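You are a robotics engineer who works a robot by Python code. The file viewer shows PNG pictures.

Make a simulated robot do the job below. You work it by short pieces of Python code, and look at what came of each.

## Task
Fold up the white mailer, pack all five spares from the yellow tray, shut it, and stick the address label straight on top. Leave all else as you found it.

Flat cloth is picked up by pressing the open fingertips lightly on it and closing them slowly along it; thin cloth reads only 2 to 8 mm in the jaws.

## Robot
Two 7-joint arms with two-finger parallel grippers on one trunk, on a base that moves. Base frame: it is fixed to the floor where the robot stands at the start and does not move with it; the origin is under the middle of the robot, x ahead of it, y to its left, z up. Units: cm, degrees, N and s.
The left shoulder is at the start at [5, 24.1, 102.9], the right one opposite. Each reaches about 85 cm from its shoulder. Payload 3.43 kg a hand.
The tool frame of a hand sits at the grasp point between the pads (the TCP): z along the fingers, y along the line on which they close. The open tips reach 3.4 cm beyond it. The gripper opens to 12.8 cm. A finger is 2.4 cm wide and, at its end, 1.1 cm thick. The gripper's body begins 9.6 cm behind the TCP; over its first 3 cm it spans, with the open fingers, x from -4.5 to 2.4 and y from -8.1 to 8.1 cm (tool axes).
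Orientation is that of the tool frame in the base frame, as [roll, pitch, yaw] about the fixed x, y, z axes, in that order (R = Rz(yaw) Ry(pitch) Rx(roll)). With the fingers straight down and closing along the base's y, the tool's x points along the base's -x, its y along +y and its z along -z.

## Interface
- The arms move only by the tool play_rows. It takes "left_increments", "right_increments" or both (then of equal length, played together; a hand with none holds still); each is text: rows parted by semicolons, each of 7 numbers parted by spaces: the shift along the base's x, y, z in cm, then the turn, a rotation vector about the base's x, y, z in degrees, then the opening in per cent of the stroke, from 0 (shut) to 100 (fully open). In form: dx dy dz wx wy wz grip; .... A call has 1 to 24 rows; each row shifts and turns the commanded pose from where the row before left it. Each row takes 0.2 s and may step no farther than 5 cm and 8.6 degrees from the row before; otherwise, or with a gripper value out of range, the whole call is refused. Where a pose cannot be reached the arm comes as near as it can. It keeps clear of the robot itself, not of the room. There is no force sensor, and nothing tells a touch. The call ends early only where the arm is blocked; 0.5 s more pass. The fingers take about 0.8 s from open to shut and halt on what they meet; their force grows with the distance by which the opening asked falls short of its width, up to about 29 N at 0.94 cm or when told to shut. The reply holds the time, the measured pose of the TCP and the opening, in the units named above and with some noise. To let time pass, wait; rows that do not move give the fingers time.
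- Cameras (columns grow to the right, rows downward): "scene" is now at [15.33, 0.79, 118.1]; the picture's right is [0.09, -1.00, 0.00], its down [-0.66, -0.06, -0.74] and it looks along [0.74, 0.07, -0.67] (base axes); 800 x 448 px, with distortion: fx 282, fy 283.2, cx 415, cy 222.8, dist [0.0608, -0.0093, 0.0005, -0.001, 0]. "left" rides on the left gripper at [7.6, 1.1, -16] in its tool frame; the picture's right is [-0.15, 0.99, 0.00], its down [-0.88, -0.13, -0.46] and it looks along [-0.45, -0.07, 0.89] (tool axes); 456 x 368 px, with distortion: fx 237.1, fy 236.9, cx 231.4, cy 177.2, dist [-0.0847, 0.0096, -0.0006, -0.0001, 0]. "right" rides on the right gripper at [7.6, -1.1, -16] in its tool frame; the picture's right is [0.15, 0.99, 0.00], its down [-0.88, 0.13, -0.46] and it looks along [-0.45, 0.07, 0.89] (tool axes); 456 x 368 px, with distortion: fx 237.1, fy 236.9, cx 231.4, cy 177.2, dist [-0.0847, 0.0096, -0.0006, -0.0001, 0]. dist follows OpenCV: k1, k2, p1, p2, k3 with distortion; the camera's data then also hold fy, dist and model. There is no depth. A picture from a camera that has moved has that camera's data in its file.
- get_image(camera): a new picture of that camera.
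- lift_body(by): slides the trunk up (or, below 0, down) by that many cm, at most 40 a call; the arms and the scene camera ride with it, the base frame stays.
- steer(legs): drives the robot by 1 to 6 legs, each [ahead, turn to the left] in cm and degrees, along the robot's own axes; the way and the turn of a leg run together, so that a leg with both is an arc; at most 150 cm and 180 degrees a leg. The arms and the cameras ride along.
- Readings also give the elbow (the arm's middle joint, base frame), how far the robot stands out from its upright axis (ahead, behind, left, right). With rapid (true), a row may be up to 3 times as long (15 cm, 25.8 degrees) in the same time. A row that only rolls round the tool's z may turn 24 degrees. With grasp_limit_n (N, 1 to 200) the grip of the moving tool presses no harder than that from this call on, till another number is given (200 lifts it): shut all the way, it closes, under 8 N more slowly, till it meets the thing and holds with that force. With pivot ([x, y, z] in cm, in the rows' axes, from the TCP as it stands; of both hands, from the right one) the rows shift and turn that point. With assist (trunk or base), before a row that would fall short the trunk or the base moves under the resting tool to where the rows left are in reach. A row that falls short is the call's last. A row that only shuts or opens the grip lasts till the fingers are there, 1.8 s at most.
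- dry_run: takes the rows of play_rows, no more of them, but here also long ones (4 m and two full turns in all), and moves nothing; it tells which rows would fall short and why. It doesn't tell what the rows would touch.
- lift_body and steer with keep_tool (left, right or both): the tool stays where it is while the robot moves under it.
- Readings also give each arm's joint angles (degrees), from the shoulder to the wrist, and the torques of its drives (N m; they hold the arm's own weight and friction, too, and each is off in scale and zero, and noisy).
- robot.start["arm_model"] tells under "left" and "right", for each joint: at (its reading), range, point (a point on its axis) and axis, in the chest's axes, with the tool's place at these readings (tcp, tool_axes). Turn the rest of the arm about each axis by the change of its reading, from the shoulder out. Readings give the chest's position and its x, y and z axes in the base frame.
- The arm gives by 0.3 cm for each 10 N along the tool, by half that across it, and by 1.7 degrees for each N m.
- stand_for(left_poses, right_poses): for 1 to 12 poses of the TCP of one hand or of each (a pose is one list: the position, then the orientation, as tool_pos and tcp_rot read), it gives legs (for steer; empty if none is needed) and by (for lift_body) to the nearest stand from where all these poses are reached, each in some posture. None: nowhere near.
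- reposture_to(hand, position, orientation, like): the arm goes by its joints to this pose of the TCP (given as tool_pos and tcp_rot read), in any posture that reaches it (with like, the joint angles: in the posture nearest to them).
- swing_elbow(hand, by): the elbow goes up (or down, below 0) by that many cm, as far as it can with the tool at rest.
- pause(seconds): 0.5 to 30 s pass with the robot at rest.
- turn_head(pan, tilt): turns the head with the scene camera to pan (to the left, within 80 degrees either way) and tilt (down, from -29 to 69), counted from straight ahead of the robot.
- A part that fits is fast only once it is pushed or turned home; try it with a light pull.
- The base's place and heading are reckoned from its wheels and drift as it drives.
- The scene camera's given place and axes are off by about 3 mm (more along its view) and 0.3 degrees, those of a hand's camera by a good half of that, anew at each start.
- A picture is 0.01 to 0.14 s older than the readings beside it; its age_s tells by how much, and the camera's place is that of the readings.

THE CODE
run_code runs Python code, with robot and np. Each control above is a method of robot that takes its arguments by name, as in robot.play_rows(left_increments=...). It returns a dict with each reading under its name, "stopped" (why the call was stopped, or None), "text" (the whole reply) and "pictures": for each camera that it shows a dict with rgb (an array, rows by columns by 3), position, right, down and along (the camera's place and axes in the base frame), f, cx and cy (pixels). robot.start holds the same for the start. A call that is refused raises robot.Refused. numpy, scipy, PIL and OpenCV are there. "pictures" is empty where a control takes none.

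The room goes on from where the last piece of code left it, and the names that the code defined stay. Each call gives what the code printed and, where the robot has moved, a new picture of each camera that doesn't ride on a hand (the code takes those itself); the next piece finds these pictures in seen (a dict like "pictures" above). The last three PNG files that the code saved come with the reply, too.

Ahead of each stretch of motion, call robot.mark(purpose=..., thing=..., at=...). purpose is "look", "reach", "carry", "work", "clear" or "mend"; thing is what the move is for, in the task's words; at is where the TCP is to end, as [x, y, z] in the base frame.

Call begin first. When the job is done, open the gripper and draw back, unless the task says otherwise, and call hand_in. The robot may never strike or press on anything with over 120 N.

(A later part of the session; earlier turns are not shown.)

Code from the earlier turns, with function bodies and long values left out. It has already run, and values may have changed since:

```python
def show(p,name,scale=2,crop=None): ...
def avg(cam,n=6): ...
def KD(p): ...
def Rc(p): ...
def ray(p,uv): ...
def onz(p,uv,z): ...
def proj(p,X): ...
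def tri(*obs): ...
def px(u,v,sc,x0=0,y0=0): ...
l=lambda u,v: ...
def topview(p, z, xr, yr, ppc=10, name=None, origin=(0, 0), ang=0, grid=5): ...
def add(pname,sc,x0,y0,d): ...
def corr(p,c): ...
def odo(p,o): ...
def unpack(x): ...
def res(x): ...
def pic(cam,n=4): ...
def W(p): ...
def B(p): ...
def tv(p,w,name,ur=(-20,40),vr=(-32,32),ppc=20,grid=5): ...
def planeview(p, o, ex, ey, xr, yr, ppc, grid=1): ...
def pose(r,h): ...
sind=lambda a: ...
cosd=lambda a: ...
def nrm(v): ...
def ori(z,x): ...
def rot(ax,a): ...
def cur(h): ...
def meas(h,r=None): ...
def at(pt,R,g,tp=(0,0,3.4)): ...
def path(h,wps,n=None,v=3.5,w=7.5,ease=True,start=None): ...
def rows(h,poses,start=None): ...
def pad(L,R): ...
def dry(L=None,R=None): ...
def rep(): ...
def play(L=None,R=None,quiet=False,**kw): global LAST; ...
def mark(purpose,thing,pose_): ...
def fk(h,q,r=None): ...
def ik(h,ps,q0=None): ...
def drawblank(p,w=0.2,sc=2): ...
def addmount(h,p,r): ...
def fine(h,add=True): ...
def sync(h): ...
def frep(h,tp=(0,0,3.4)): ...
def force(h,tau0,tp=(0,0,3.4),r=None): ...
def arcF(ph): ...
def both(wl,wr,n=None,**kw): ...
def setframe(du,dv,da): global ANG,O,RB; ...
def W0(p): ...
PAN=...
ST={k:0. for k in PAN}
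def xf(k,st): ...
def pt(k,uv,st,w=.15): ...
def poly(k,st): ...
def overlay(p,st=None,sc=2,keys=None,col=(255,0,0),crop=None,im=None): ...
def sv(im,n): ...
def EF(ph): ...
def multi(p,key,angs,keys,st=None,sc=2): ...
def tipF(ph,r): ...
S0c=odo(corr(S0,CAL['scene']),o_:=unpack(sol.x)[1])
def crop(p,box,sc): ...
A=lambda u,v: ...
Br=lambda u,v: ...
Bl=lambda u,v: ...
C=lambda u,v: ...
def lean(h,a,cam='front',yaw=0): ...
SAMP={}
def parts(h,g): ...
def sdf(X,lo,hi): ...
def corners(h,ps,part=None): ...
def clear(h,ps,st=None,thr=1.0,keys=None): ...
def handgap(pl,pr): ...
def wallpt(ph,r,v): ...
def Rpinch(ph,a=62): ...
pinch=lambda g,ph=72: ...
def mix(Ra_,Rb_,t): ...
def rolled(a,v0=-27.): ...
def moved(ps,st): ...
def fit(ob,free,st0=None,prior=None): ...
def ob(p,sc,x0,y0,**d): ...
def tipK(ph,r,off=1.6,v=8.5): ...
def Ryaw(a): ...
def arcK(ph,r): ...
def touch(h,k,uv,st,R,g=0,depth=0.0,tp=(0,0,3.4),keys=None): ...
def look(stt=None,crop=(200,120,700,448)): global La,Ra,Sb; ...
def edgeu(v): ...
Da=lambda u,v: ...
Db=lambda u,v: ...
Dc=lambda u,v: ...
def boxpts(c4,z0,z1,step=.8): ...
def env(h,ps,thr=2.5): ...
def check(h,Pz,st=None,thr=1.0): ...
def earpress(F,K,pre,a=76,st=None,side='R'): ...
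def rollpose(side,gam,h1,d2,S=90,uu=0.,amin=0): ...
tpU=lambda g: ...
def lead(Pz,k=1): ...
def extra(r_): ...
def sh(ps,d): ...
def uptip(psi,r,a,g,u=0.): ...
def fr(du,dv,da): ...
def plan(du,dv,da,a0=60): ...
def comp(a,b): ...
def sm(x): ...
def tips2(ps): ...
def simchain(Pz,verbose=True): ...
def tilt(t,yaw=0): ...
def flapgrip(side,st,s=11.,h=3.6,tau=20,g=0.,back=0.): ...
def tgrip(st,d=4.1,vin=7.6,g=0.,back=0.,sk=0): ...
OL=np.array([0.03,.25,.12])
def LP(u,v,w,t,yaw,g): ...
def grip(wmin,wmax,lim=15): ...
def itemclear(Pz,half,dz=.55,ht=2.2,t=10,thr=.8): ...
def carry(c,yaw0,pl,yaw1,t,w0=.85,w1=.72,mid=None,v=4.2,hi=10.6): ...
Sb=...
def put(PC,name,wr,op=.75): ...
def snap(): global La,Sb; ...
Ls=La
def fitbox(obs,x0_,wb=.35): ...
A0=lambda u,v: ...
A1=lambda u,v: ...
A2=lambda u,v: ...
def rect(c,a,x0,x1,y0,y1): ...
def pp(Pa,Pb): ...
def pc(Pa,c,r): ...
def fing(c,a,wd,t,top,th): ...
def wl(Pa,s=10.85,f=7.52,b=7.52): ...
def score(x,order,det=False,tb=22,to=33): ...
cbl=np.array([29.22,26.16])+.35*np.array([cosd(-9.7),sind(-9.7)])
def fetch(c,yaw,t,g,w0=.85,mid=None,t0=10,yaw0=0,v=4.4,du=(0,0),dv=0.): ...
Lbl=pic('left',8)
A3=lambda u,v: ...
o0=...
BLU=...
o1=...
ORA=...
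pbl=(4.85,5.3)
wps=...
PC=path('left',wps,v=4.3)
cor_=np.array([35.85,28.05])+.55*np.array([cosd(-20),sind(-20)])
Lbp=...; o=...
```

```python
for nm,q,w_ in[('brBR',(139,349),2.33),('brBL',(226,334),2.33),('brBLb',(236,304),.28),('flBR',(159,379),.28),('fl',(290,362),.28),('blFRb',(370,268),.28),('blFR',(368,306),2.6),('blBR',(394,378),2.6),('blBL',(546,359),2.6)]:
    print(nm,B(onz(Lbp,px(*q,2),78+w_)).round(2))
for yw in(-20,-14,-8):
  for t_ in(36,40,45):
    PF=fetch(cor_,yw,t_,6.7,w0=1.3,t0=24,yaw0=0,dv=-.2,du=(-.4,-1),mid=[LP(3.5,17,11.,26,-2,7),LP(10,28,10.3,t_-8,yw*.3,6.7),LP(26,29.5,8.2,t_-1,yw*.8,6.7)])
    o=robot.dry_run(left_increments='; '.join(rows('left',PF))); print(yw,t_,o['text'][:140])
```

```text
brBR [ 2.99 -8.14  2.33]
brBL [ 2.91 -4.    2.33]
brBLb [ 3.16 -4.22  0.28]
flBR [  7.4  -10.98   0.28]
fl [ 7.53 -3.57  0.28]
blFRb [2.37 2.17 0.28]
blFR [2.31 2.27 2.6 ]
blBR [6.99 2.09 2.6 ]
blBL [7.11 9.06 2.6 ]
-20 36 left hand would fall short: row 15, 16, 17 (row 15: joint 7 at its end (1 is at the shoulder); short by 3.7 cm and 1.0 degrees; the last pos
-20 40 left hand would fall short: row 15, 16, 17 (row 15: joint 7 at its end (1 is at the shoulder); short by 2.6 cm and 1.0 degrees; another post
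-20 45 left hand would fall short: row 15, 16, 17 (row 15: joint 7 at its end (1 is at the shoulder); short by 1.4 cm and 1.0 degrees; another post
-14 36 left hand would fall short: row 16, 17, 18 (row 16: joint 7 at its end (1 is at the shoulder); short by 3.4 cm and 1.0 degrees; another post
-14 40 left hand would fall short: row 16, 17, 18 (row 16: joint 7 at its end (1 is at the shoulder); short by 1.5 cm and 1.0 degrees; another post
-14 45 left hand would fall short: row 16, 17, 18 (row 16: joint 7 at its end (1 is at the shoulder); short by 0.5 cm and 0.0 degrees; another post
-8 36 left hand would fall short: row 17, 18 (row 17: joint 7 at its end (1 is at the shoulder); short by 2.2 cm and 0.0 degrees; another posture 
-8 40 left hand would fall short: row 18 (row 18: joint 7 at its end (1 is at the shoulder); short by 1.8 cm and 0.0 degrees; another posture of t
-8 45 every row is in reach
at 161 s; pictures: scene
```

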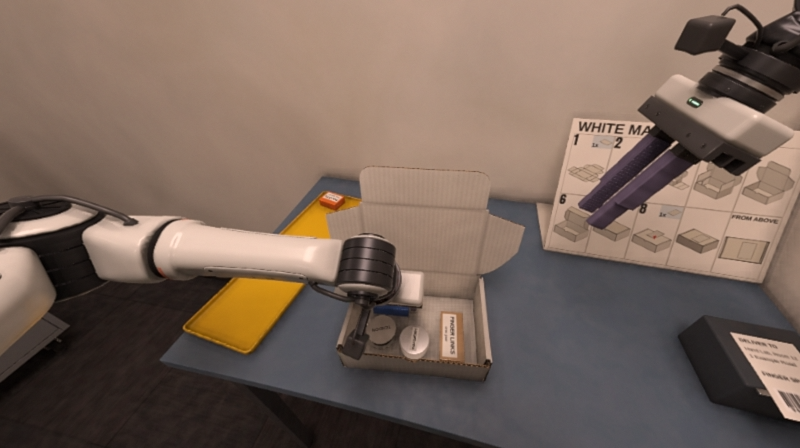

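```python
def LQ(u,v,w,t,yaw,g,spin=180): return at(np.array([u,v,w])+OL,tilt(t,yaw)@rot((0,0,1),-spin),g)
print(LQ(0,0,0,0,0,0,90)[1][:,0])
p,R,g0=cur('left'); tp=p+R@[0,0,3.4]-OL
for t_ in(30,34,38,42):
    wps=[LP(tp[0]-.3,tp[1]-.25,4.8,24,0,g0),LP(tp[0]-1.2,tp[1]-.3,9.0,24,0,g0),LQ(2.5,14,11.5,24,-2,7,20),LQ(6,26,12,26,-7,6.7,65),LQ(17,30,11,t_-3,-12,6.7,115),LQ(29,29.8,8,t_,-18,6.7,163),LQ(cor_[0]-1.5,cor_[1]+.4,4.6,t_,-20,6.7,179.9),LQ(*cor_,1.3,t_,-20,6.7,179.9)]
    PF=path('left',wps,v=4.4,w=8.2)
    o=robot.dry_run(left_increments='; '.join(rows('left',PF[::2]+[PF[-1]]))); print(t_,len(PF),o['text'][:200])
check('left',PF,None,2.5)
```

```text
[-0. -1.  0.]
30 25 left hand would fall short: row 13, 14 (row 13: the arm is stretched; short by 3.6 cm and 3.0 degrees; no clear posture reaches the last pose from here; it does with the base 10.0 cm ahead and 0.0 to 
34 25 left hand would fall short: row 13, 14 (row 13: the arm is stretched; short by 1.7 cm and 1.0 degrees; the last pose is in reach with the trunk moved by -10.0 cm; with assist the robot looks for a pla
38 25 every row is in reach
42 26 every row is in reach
left 0 {'f+:K': 2.14, 'f-:K': 2.14, 'f+:eKL': 0.69, 'f+:SL': 0.8, 'f+:PL': 0.13, 'f+:IL': 0.16}
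left 1 {'f+:eKL': 1.32, 'f+:SL': 1.47, 'f+:PL': 0.79, 'f+:IL': 0.83}
left 2 {'f+:eKL': 2.42, 'f+:SL': 1.91, 'f+:PL': 1.64, 'f+:IL': 1.77}
left 25 {'tiplow': 0.61}
at 161 s; pictures: scene
```

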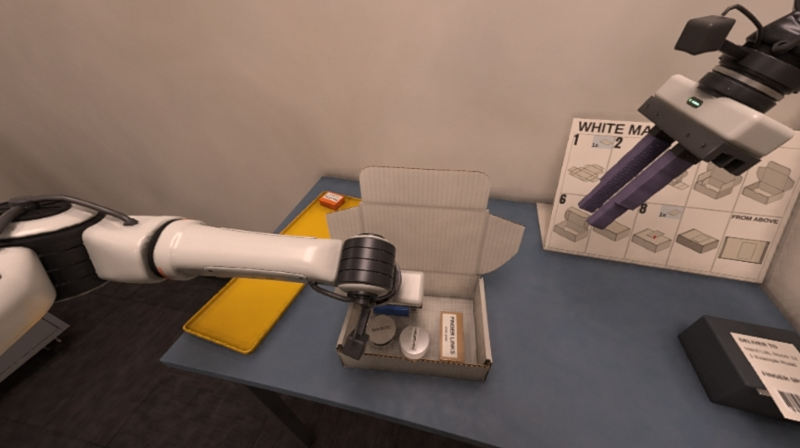

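```python
TO=41
wps=[LP(tp[0]-.3,tp[1]-.3,4.8,24,0,g0),LP(tp[0]-1.2,tp[1]-.35,9.0,24,0,g0),LQ(2.5,14,11.5,24,-2,7,20),LQ(6,26,12,27,-7,6.7,65),LQ(17,30,11,36,-12,6.5,118),LQ(28,29.8,8,TO,-18,6.4,165),LQ(cor_[0]-1.9,cor_[1]+.7,4.6,TO,-20,6.4,180)]
PF=path('left',wps,v=4.6,w=8.3); print(len(PF))
check('left',PF,None,2.); o=dry(PF)
if 'short' not in o['text']:
    mark('reach','orange box of pulleys (spare)',LQ(*cor_,1.4,TO,-20,6.4)); play(PF); frep('left'); snap()
    Lor=pic('left',8); sv(np.hstack([tv(Lor,2.5,None,(28,44),(20,37),36),tv(Lor,1.3,None,(28,44),(20,37),36)]),'r.png')
```

```text
25
left 0 {'f+:eKL': 0.75, 'f+:SL': 0.84, 'f+:PL': 0.17, 'f+:IL': 0.2}
left 1 {'f+:eKL': 1.37, 'f+:SL': 1.52, 'f+:PL': 0.85, 'f+:IL': 0.88}
left 2 {'f+:SL': 1.93, 'f+:PL': 1.7, 'f+:IL': 1.82}
every row is in reach
left tcp [32.42 29.5   7.08] err [ 0.02 -0.07 -0.21] rot err [-0.04  0.12 -0.38] w 6.49 q [69.3, 33.1, -67.1, 42.9, -97.5, 45.2, -18.8] tau [16.39, 0.98, 5.0, 1.48, 0.08, -0.61, 0.16]
right tcp [  7.75 -25.9   27.27] err [ 0.25 -0.13  0.12] rot err [ 0.2  -0.19  0.01] w 2.57 q [86.0, 49.1, -61.8, 86.7, -76.4, 100.8, -48.4] tau [11.84, 0.48, 6.19, 0.14, 0.31, -0.32, -0.04]
left pt [34.4  28.82  4.48] err [-0.1   0.01 -0.24] roterr [-0.01  0.08 -0.34] w 6.49 tau [16.39, 0.98, 5.0, 1.48, 0.08, -0.61]
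at 168 s; pictures: scene, l.png, s.png, r.png
```

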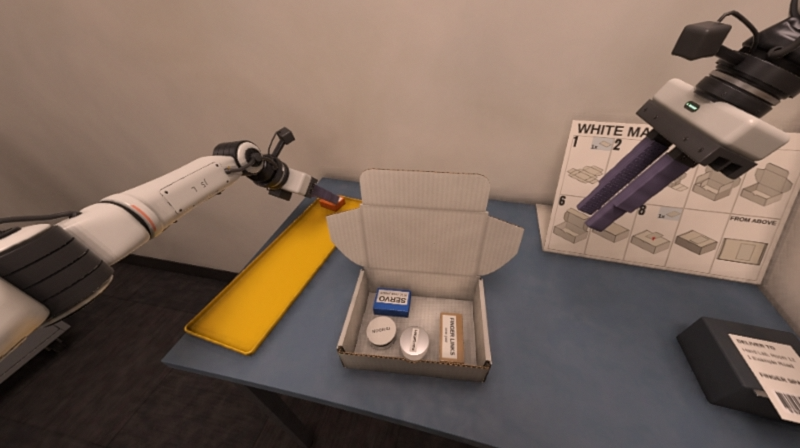

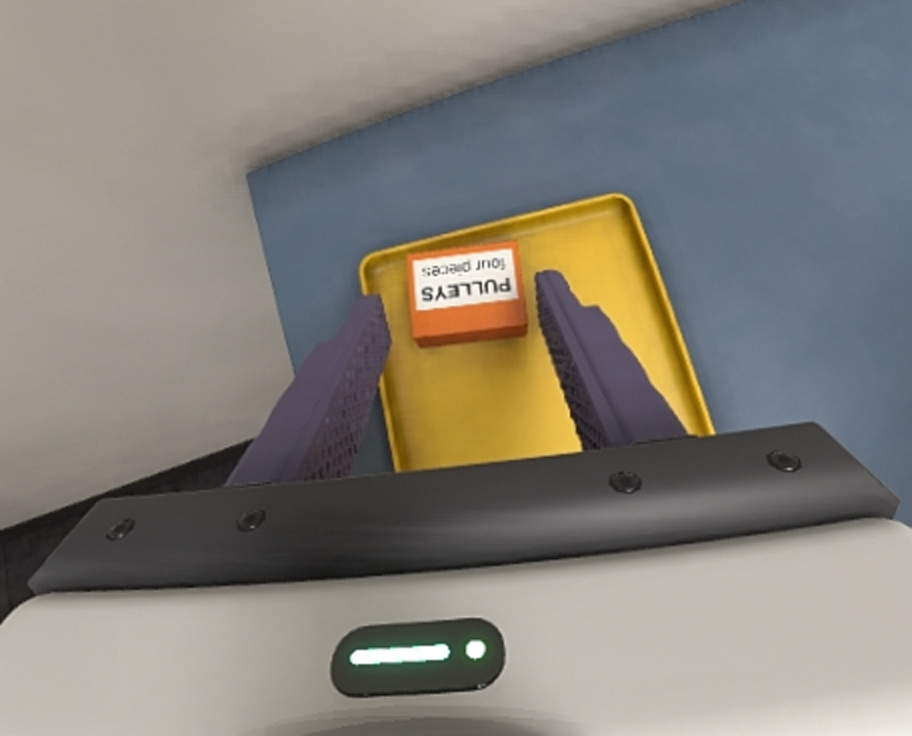

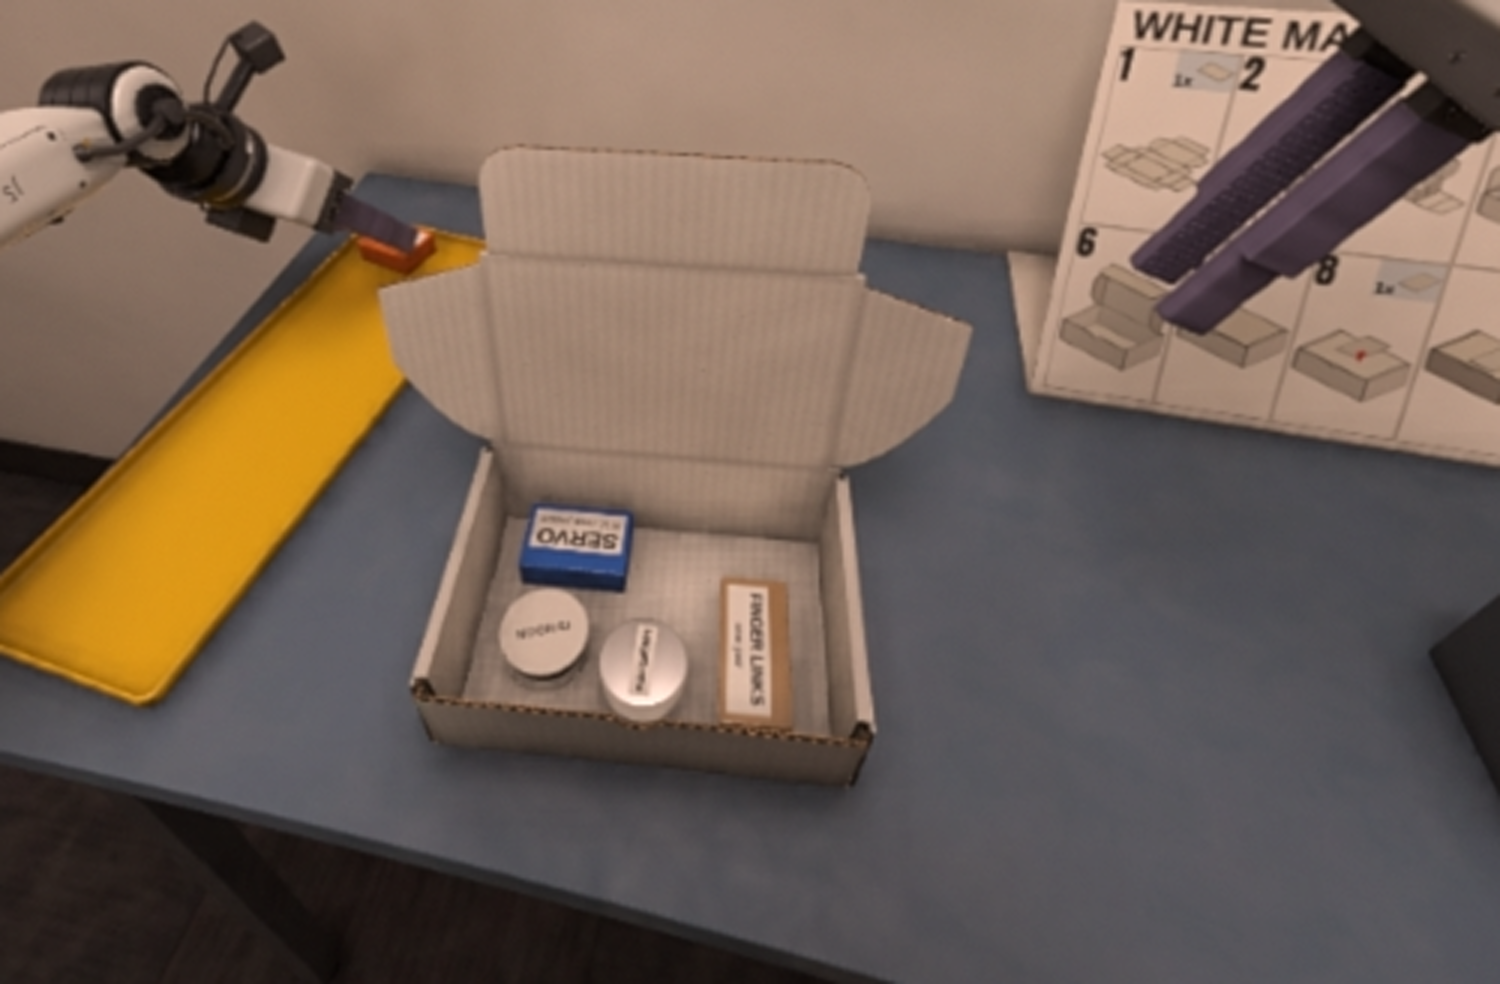

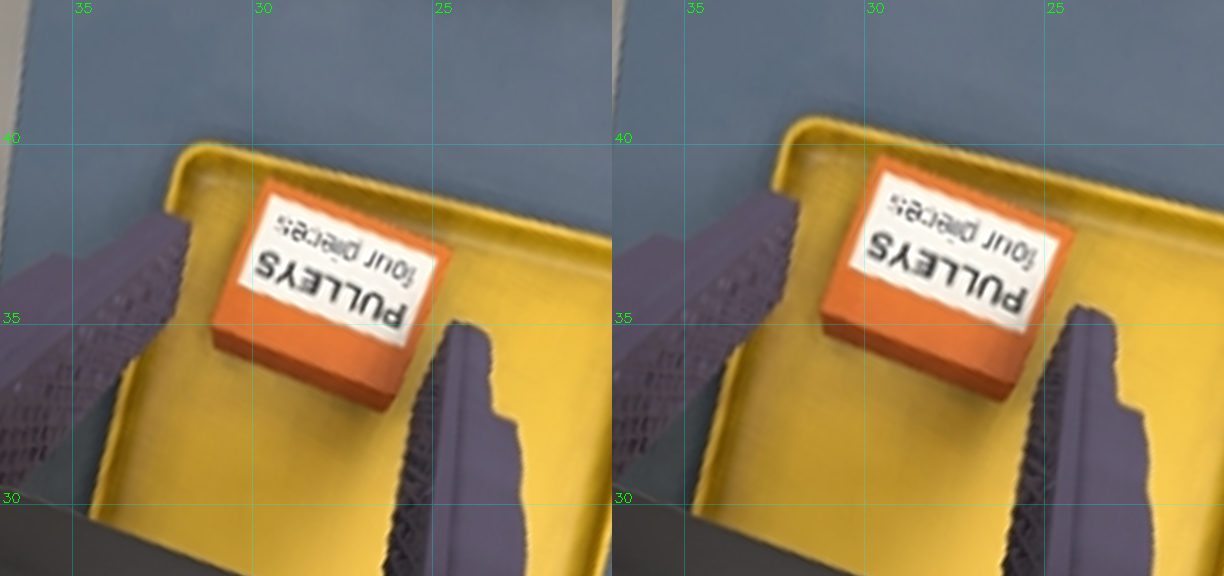

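```python
sv(crop(Lor,(175,105,285,185),11),'l.png')
A4=lambda u,v:px(u,v,2)
ORA=fitbox([(Lbl,A3(634,709),'FR',1),(Lbl,A3(608,924),'BR',1),(Lbl,A3(1052,916),'BL',1),(Lor,A4(406.5,254),'BL',1),(Lor,A4(518,240.5),'BR',1),(Lor,A4(527.5,324),'FR',1),(Lor,A4(412,337),'FL',1),(Lor,A4(419,347),'FLb',.6),(Lor,A4(526,335),'FRb',.6)],ORA)
```

```text
u v yaw du dv top [ 36.08  27.81 -21.3    4.39   5.61   2.39] res px [0.5 0.9 1.1 0.4 0.8 0.  0.5 0.2 0.2]
at 168 s; pictures: l.png
```

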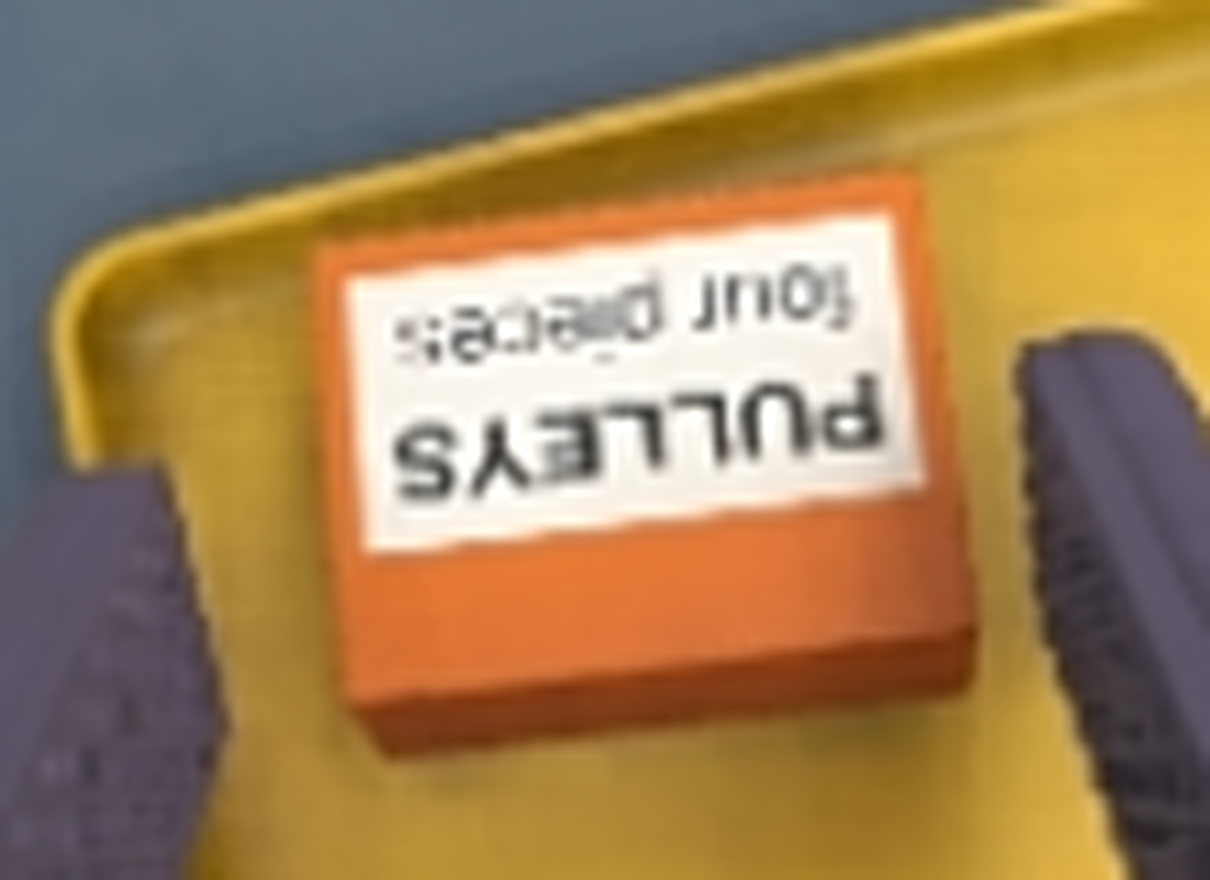

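```python
go=(36.7,27.38)
PF=path('left',[LQ(go[0]-.6,go[1]+.25,3.,TO,-21,6.45),LQ(*go,1.5,TO,-21,6.45)],v=1.6,ease=False)
o=dry(PF)
if 'short' not in o['text']:
    play(PF,quiet=True); frep('left')
    w_=grip(5.2,5.9); frep('left'); Lg=pic('left',4); sv(crop(Lg,(0,0,456,368),2),'r.png')
    po=(5.85,-2.2)
    wps=[LQ(go[0]-1.2,go[1]+.4,4.4,TO,-20,0),LQ(24,28,8.,TO,-14,0),LQ(10,27,10.8,TO,-6,0),LQ(4.2,19,11.4,TO,-1,0),LQ(4.2,3,10.8,TO,0,0),LQ(5.2,po[1],7.6,TO,0,0),LQ(5.85,po[1],4.,TO,0,0)]
    PC=path('left',wps,v=4.4)
    check('left',[(p,R,5.6) for p,R,_ in PC],None,2.); o=dry(PC); print(len(PC))
    for i,(p,R,g) in enumerate(PC):
        c_=p+R@[0,0,3.4]; Ri=R@(tilt(TO)@rot((0,0,1),180)).T
        d={k:round(float(sdf((SAMP[k]@xf(k,ST)[0].T+xf(k,ST)[1]-c_)@Ri,(-2.8,-2.8,-1.05),(1.6,2.8,1.)).min()),1) for k in PAN if k!='base'}
        d={k:v for k,v in d.items() if v<1.5}
        if d: print(i,d)
```

```text
every row is in reach
left pt [36.56 27.59  1.48] err [-0.17 -0.04 -0.14] roterr [-0.2   0.06 -0.33] w 6.49 tau [16.73, 1.22, 2.03, 2.37, 0.08, -0.67]
width 5.54
left pt [36.54 27.6   1.47] err [-0.19 -0.03 -0.15] roterr [-0.21  0.07 -0.32] w 5.54 tau [16.88, 1.16, 2.59, 2.35, 0.16, -0.57]
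left 15 {'f+:K': 1.94, 'f-:K': 1.94, 'f+:lid': 1.99, 'f-:lid': 1.99}
left 16 {'f+:K': 1.34, 'f-:K': 1.34}
every row is in reach
17
15 {'K': 1.1, 'lid': 1.4}
16 {'K': 0.5}
at 170 s; pictures: scene, r.png
```

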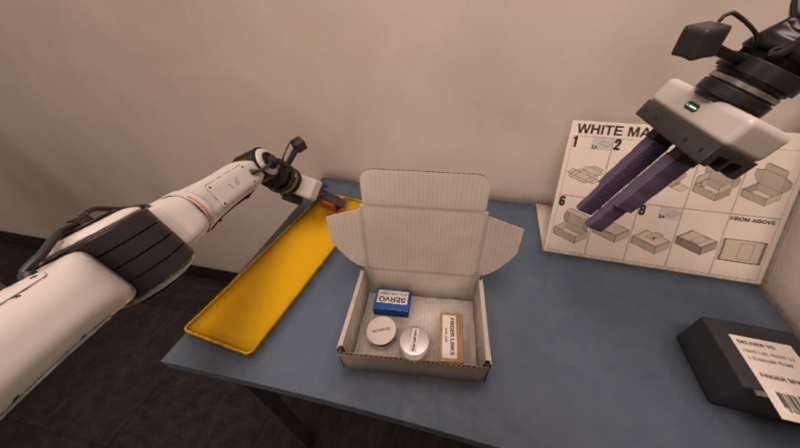

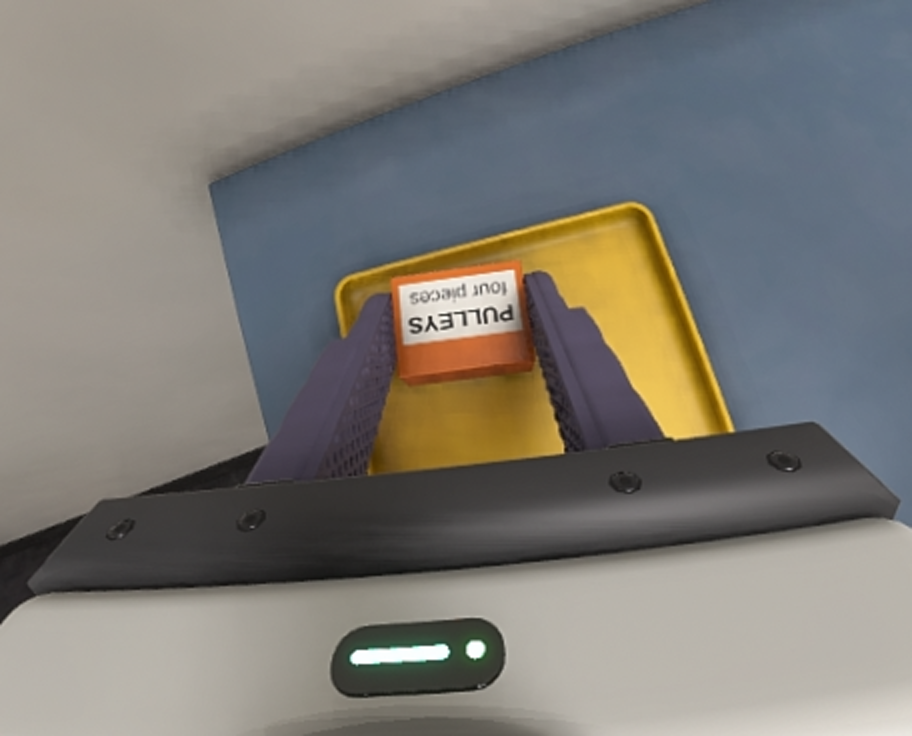

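```python
wps[-1]=LQ(5.78,po[1],4.,TO,0,0)
PC=path('left',wps,v=4.4)
mark('carry','orange box of pulleys (spare)',LQ(5.78,po[1],1.4,TO,0,0)); play(PC,quiet=True); frep('left'); snap()
Lo2=pic('left',6); sv(crop(Lo2,(130,80,330,240),6),'r.png')
```

```text
left pt [ 5.68 -2.19  4.08] err [-0.13 -0.24 -0.04] roterr [ 0.14  0.08 -0.31] w 5.53 tau [11.14, -0.83, 6.62, 1.3, -0.87, 0.08]
at 174 s; pictures: scene, l.png, s.png, r.png
```

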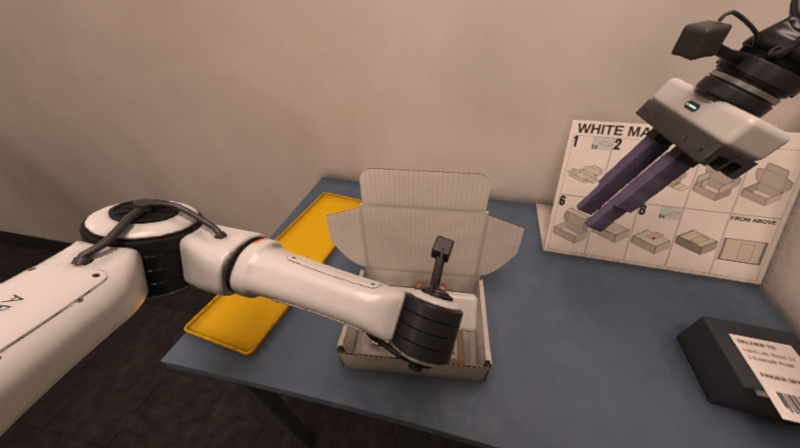

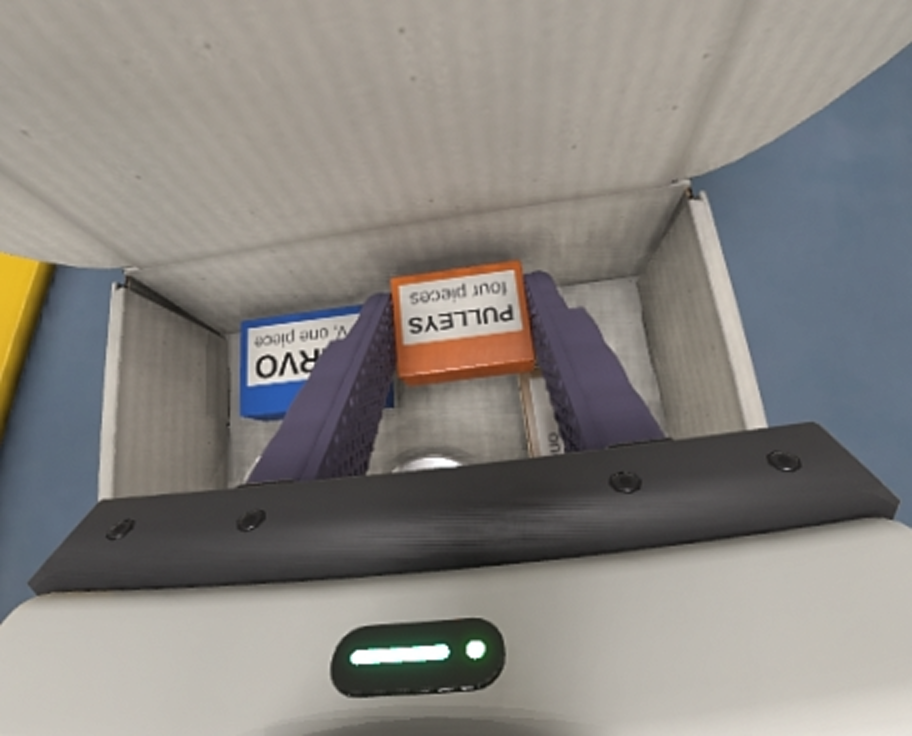

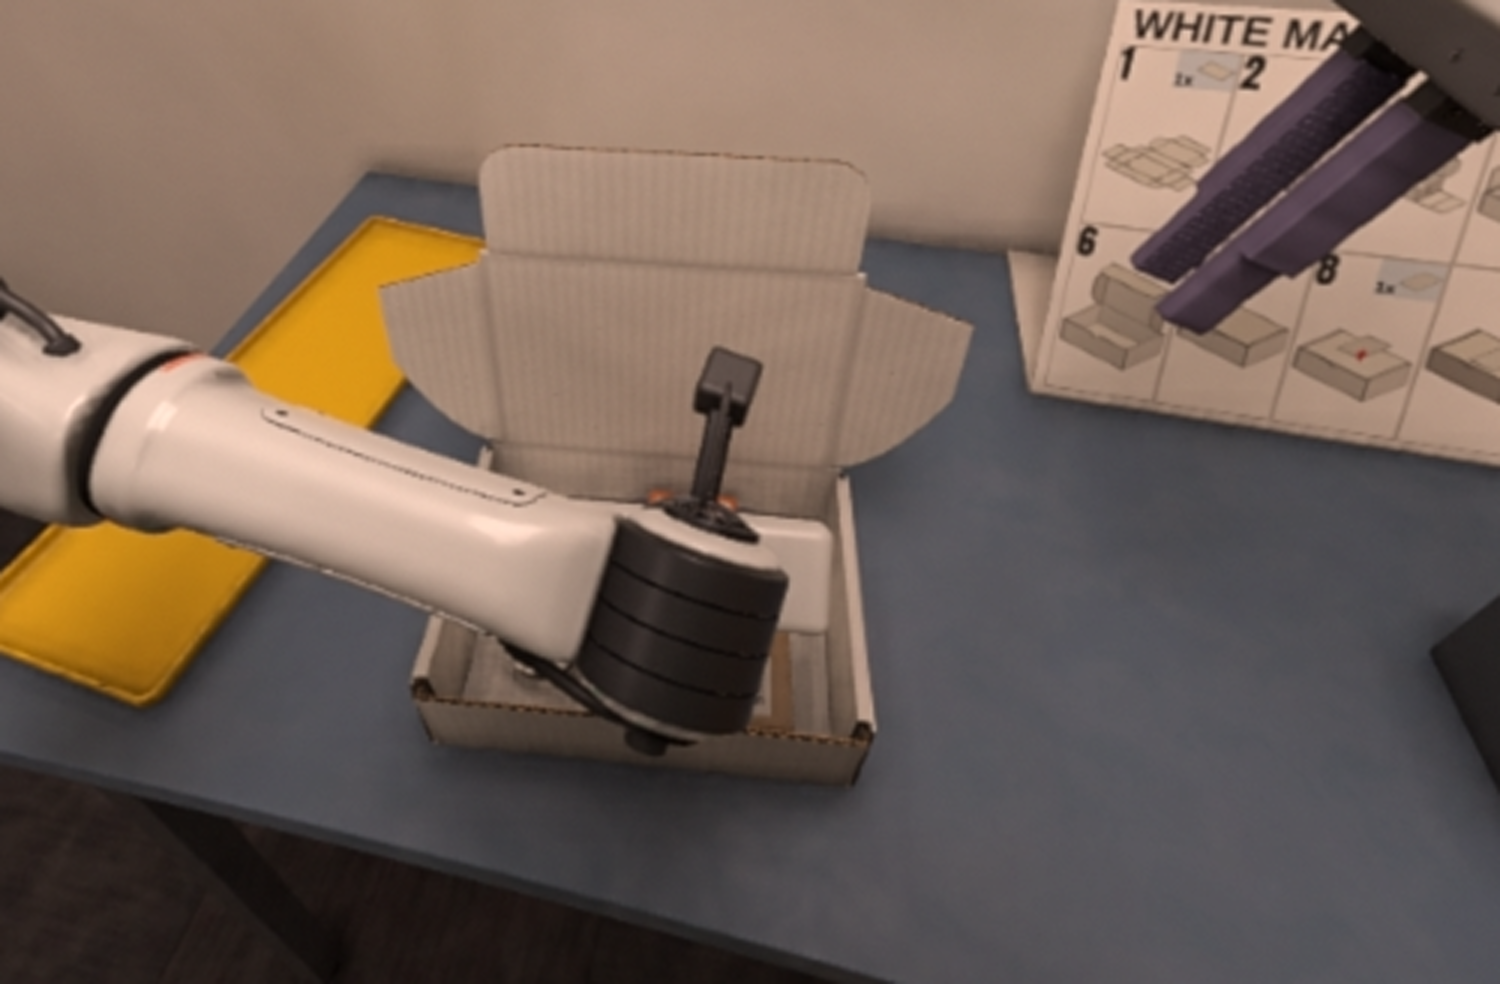

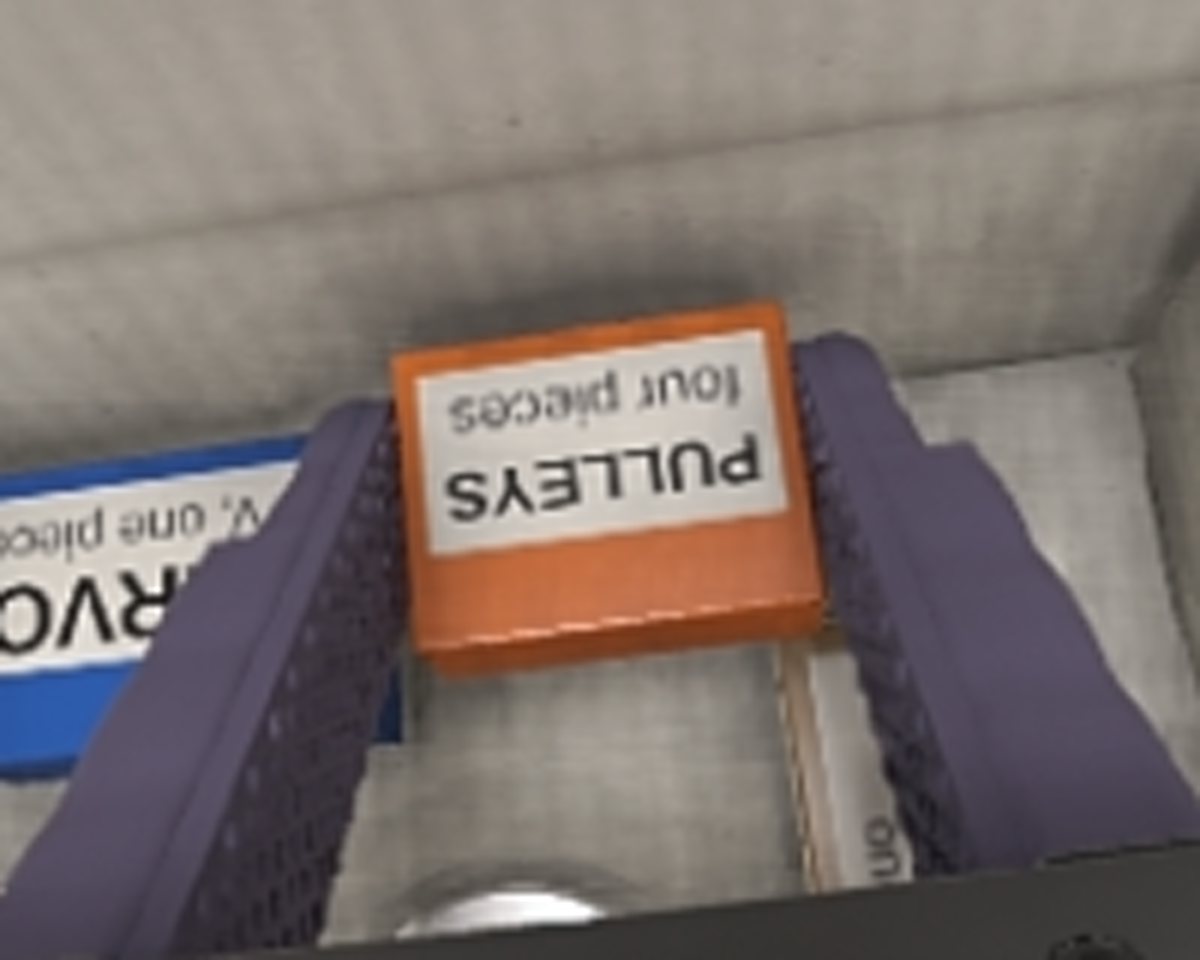

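```python
PD=[LQ(6.1,-2.15,3.65,TO,0,0),LQ(6.08,-2.15,2.9,TO,0,0),LQ(5.98,-2.15,2.,TO,0,0),LQ(5.88,-2.15,1.4,TO,0,0)]
play(PD,quiet=True); frep('left'); snap()
Lo3=pic('left',6); sv(crop(Lo3,(130,80,330,240),6),'r.png')
```

```text
left pt [ 6.1  -2.02  2.26] err [ 0.19 -0.12  0.74] roterr [-0.71 -0.62 -0.13] w 5.54 tau [5.01, -1.9, 1.56, 1.22, 1.24, -0.51]
at 175 s; pictures: scene, l.png, s.png, r.png
```

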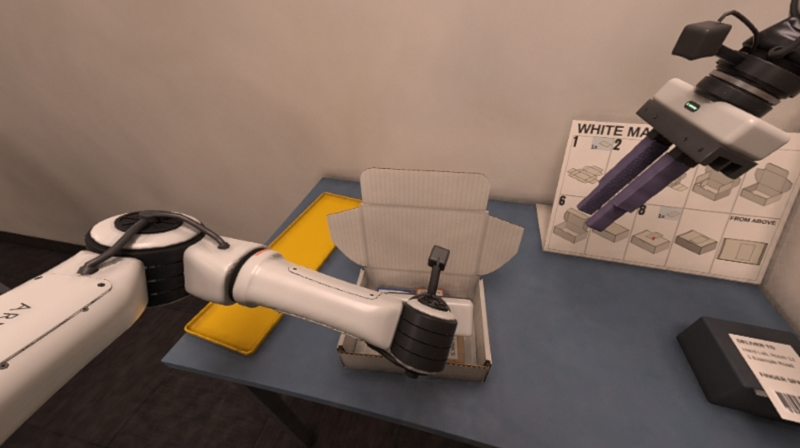

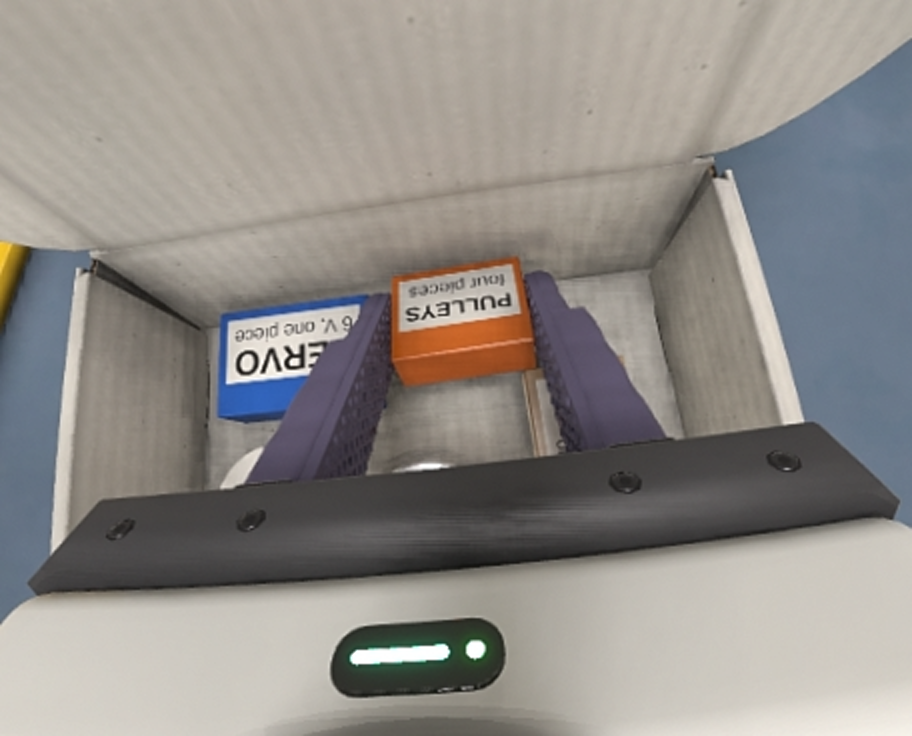

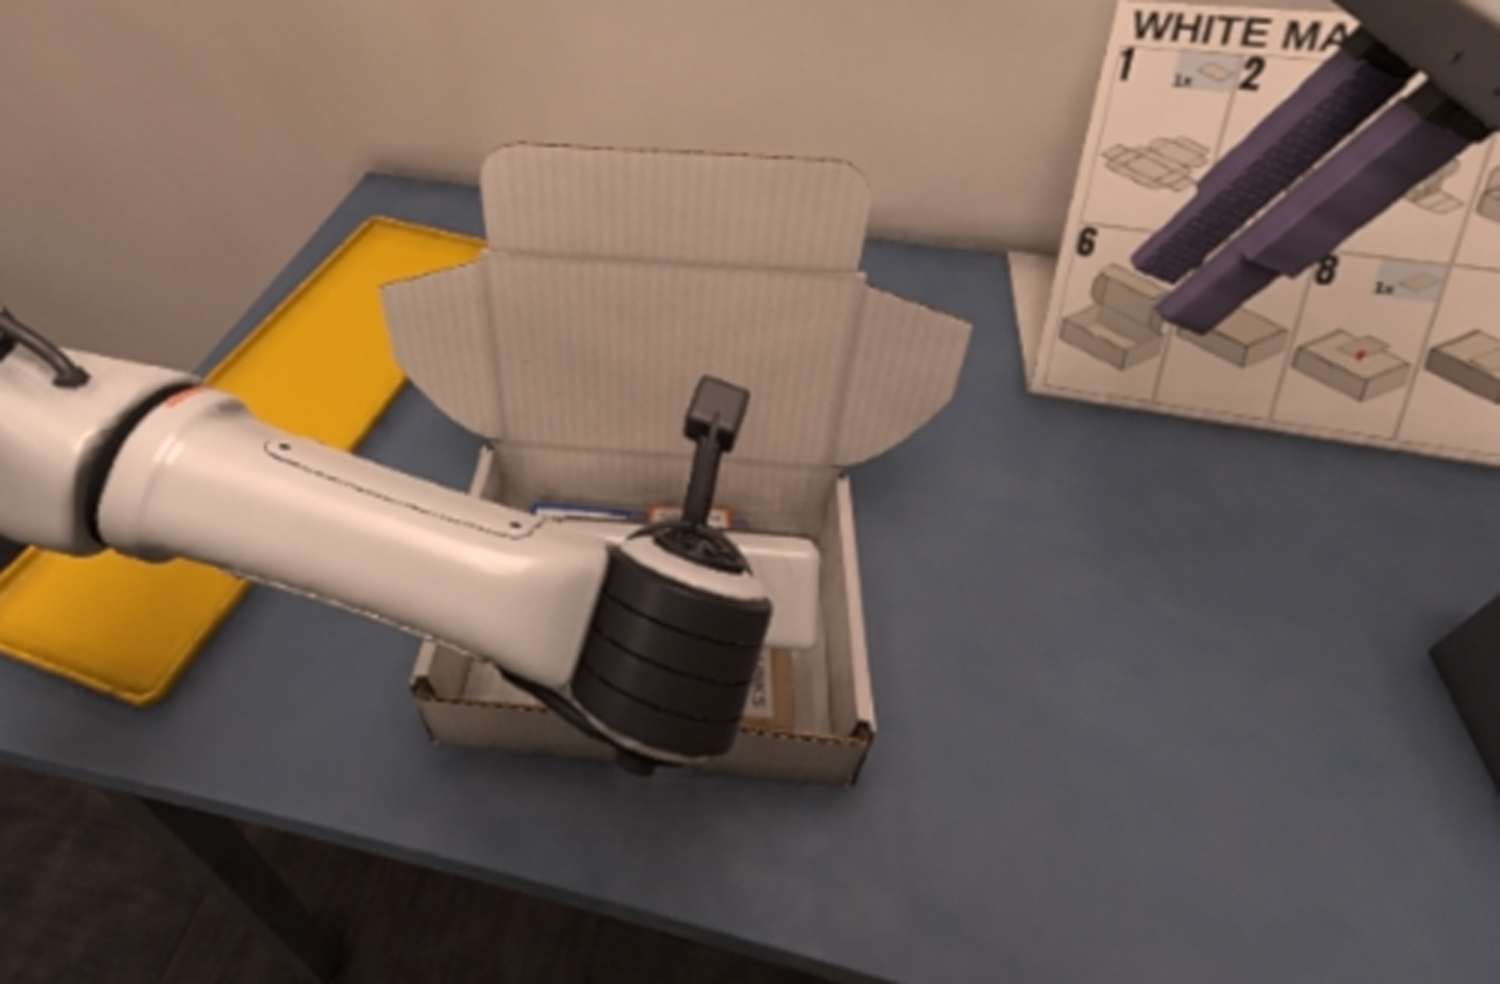

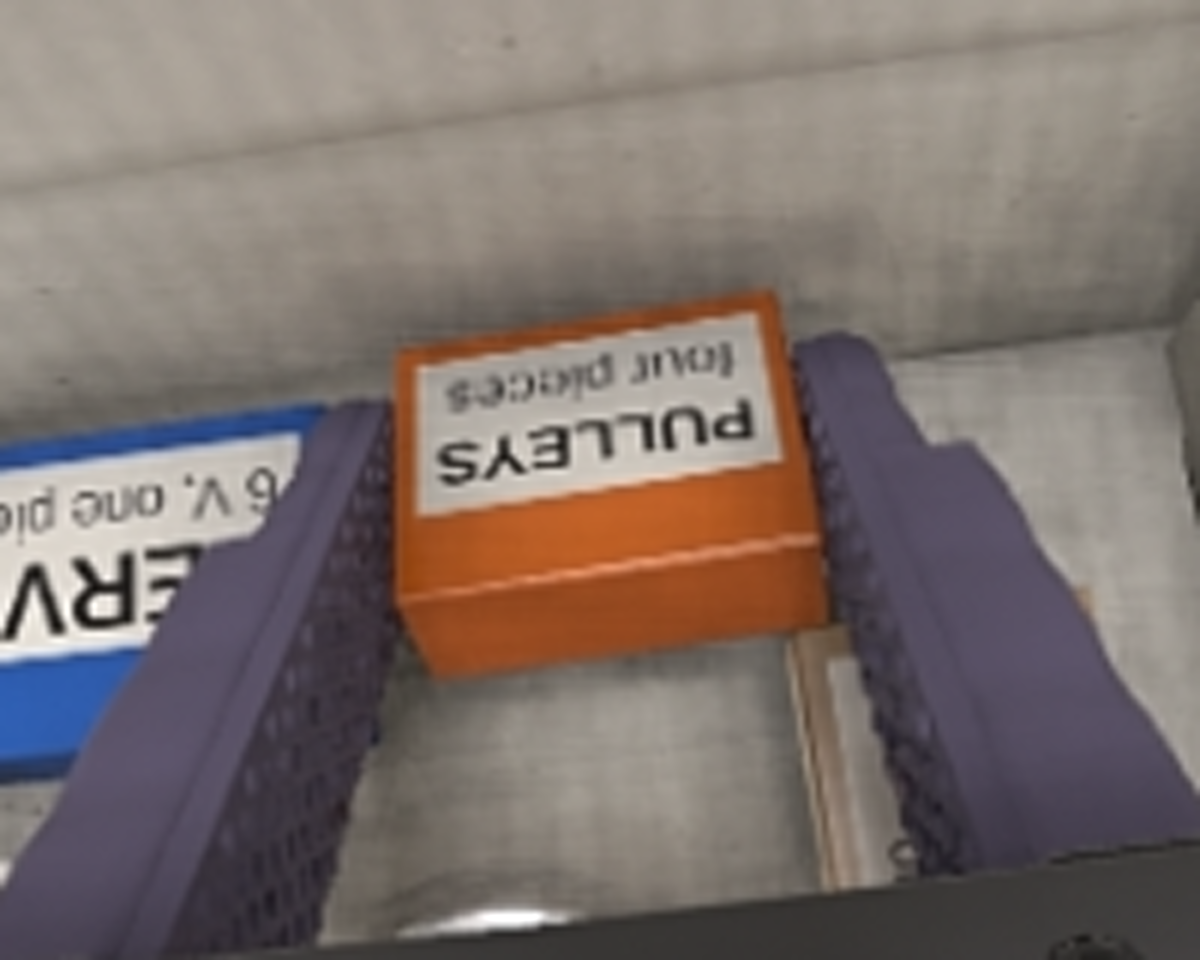

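```python
A5=lambda u,v:px(u,v,6,130,80)
for nm,p_,q,w_ in[('before FRb',Lo2,(820,632),2.96),('before FLb',Lo2,(442,677),2.96),('before BR',Lo2,(778,298),5.0),('before BL',Lo2,(390,355),5.0),('before FR',Lo2,(824,598),5.0),('now FRb',Lo3,(828,622),2.33),('now FLb',Lo3,(435,680),2.33),('brown BR',Lo3,(1088,588),2.33),('brown left',Lo3,(800,640),2.33),('brown left',Lo3,(840,885),2.33),('floor BR',Lo3,(1170,330),.28),('floor',Lo3,(900,360),.28),('blue BR',Lo3,(325,403),2.6),('blue FRb',Lo2,(402,742),.28)]:
    print(nm,B(onz(p_,A5(*q),78+w_)).round(2))
print(B(onz(Lo3,px(219,315,2),80.6)),B(onz(Lo3,px(219,415,2),80.6)),B(onz(Lo3,px(206,330,2),78.28)))
```

```text
before FRb [ 2.88 -5.16  2.96]
before FLb [2.94 0.51 2.96]
before BR [ 7.33 -5.13  5.  ]
before BL [7.32 0.47 5.  ]
before FR [ 2.93 -5.12  5.  ]
now FRb [ 3.21 -5.03  2.33]
now FLb [3.07 0.53 2.33]
brown BR [ 3.22 -8.67  2.33]
brown left [ 3.   -4.61  2.33]
brown left [-0.38 -4.68  2.33]
floor BR [  7.72 -11.39   0.28]
floor [ 7.79 -7.01  0.28]
blue BR [7.36 1.8  2.6 ]
blue FRb [2.47 1.82 0.28]
[7.38 8.87 2.6 ] [2.74 8.75 2.6 ] [ 7.68 11.03  0.28]
at 175 s; pictures: none, as the robot has not moved
```

```python
PD=[LQ(5.98,-2.1,2.3,TO,0,0),LQ(5.98,-1.55,2.45,TO,0,0),LQ(5.95,-1.05,2.4,TO,0,0),LQ(5.9,-1.05,1.9,TO,0,0),LQ(5.85,-1.1,1.35,TO,0,0)]
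mark('mend','orange box of pulleys (spare)',PD[-1])
play(PD,quiet=True); frep('left'); snap()
Lo4=pic('left',6); sv(crop(Lo4,(130,80,330,240),6),'r.png')
```

```text
left pt [ 5.86 -0.81  1.66] err [-0.02  0.04  0.19] roterr [ 0.58 -0.27 -0.31] w 5.54 tau [9.35, -1.88, 4.75, 0.77, -0.39, -0.33]
at 177 s; pictures: scene, l.png, s.png, r.png
```

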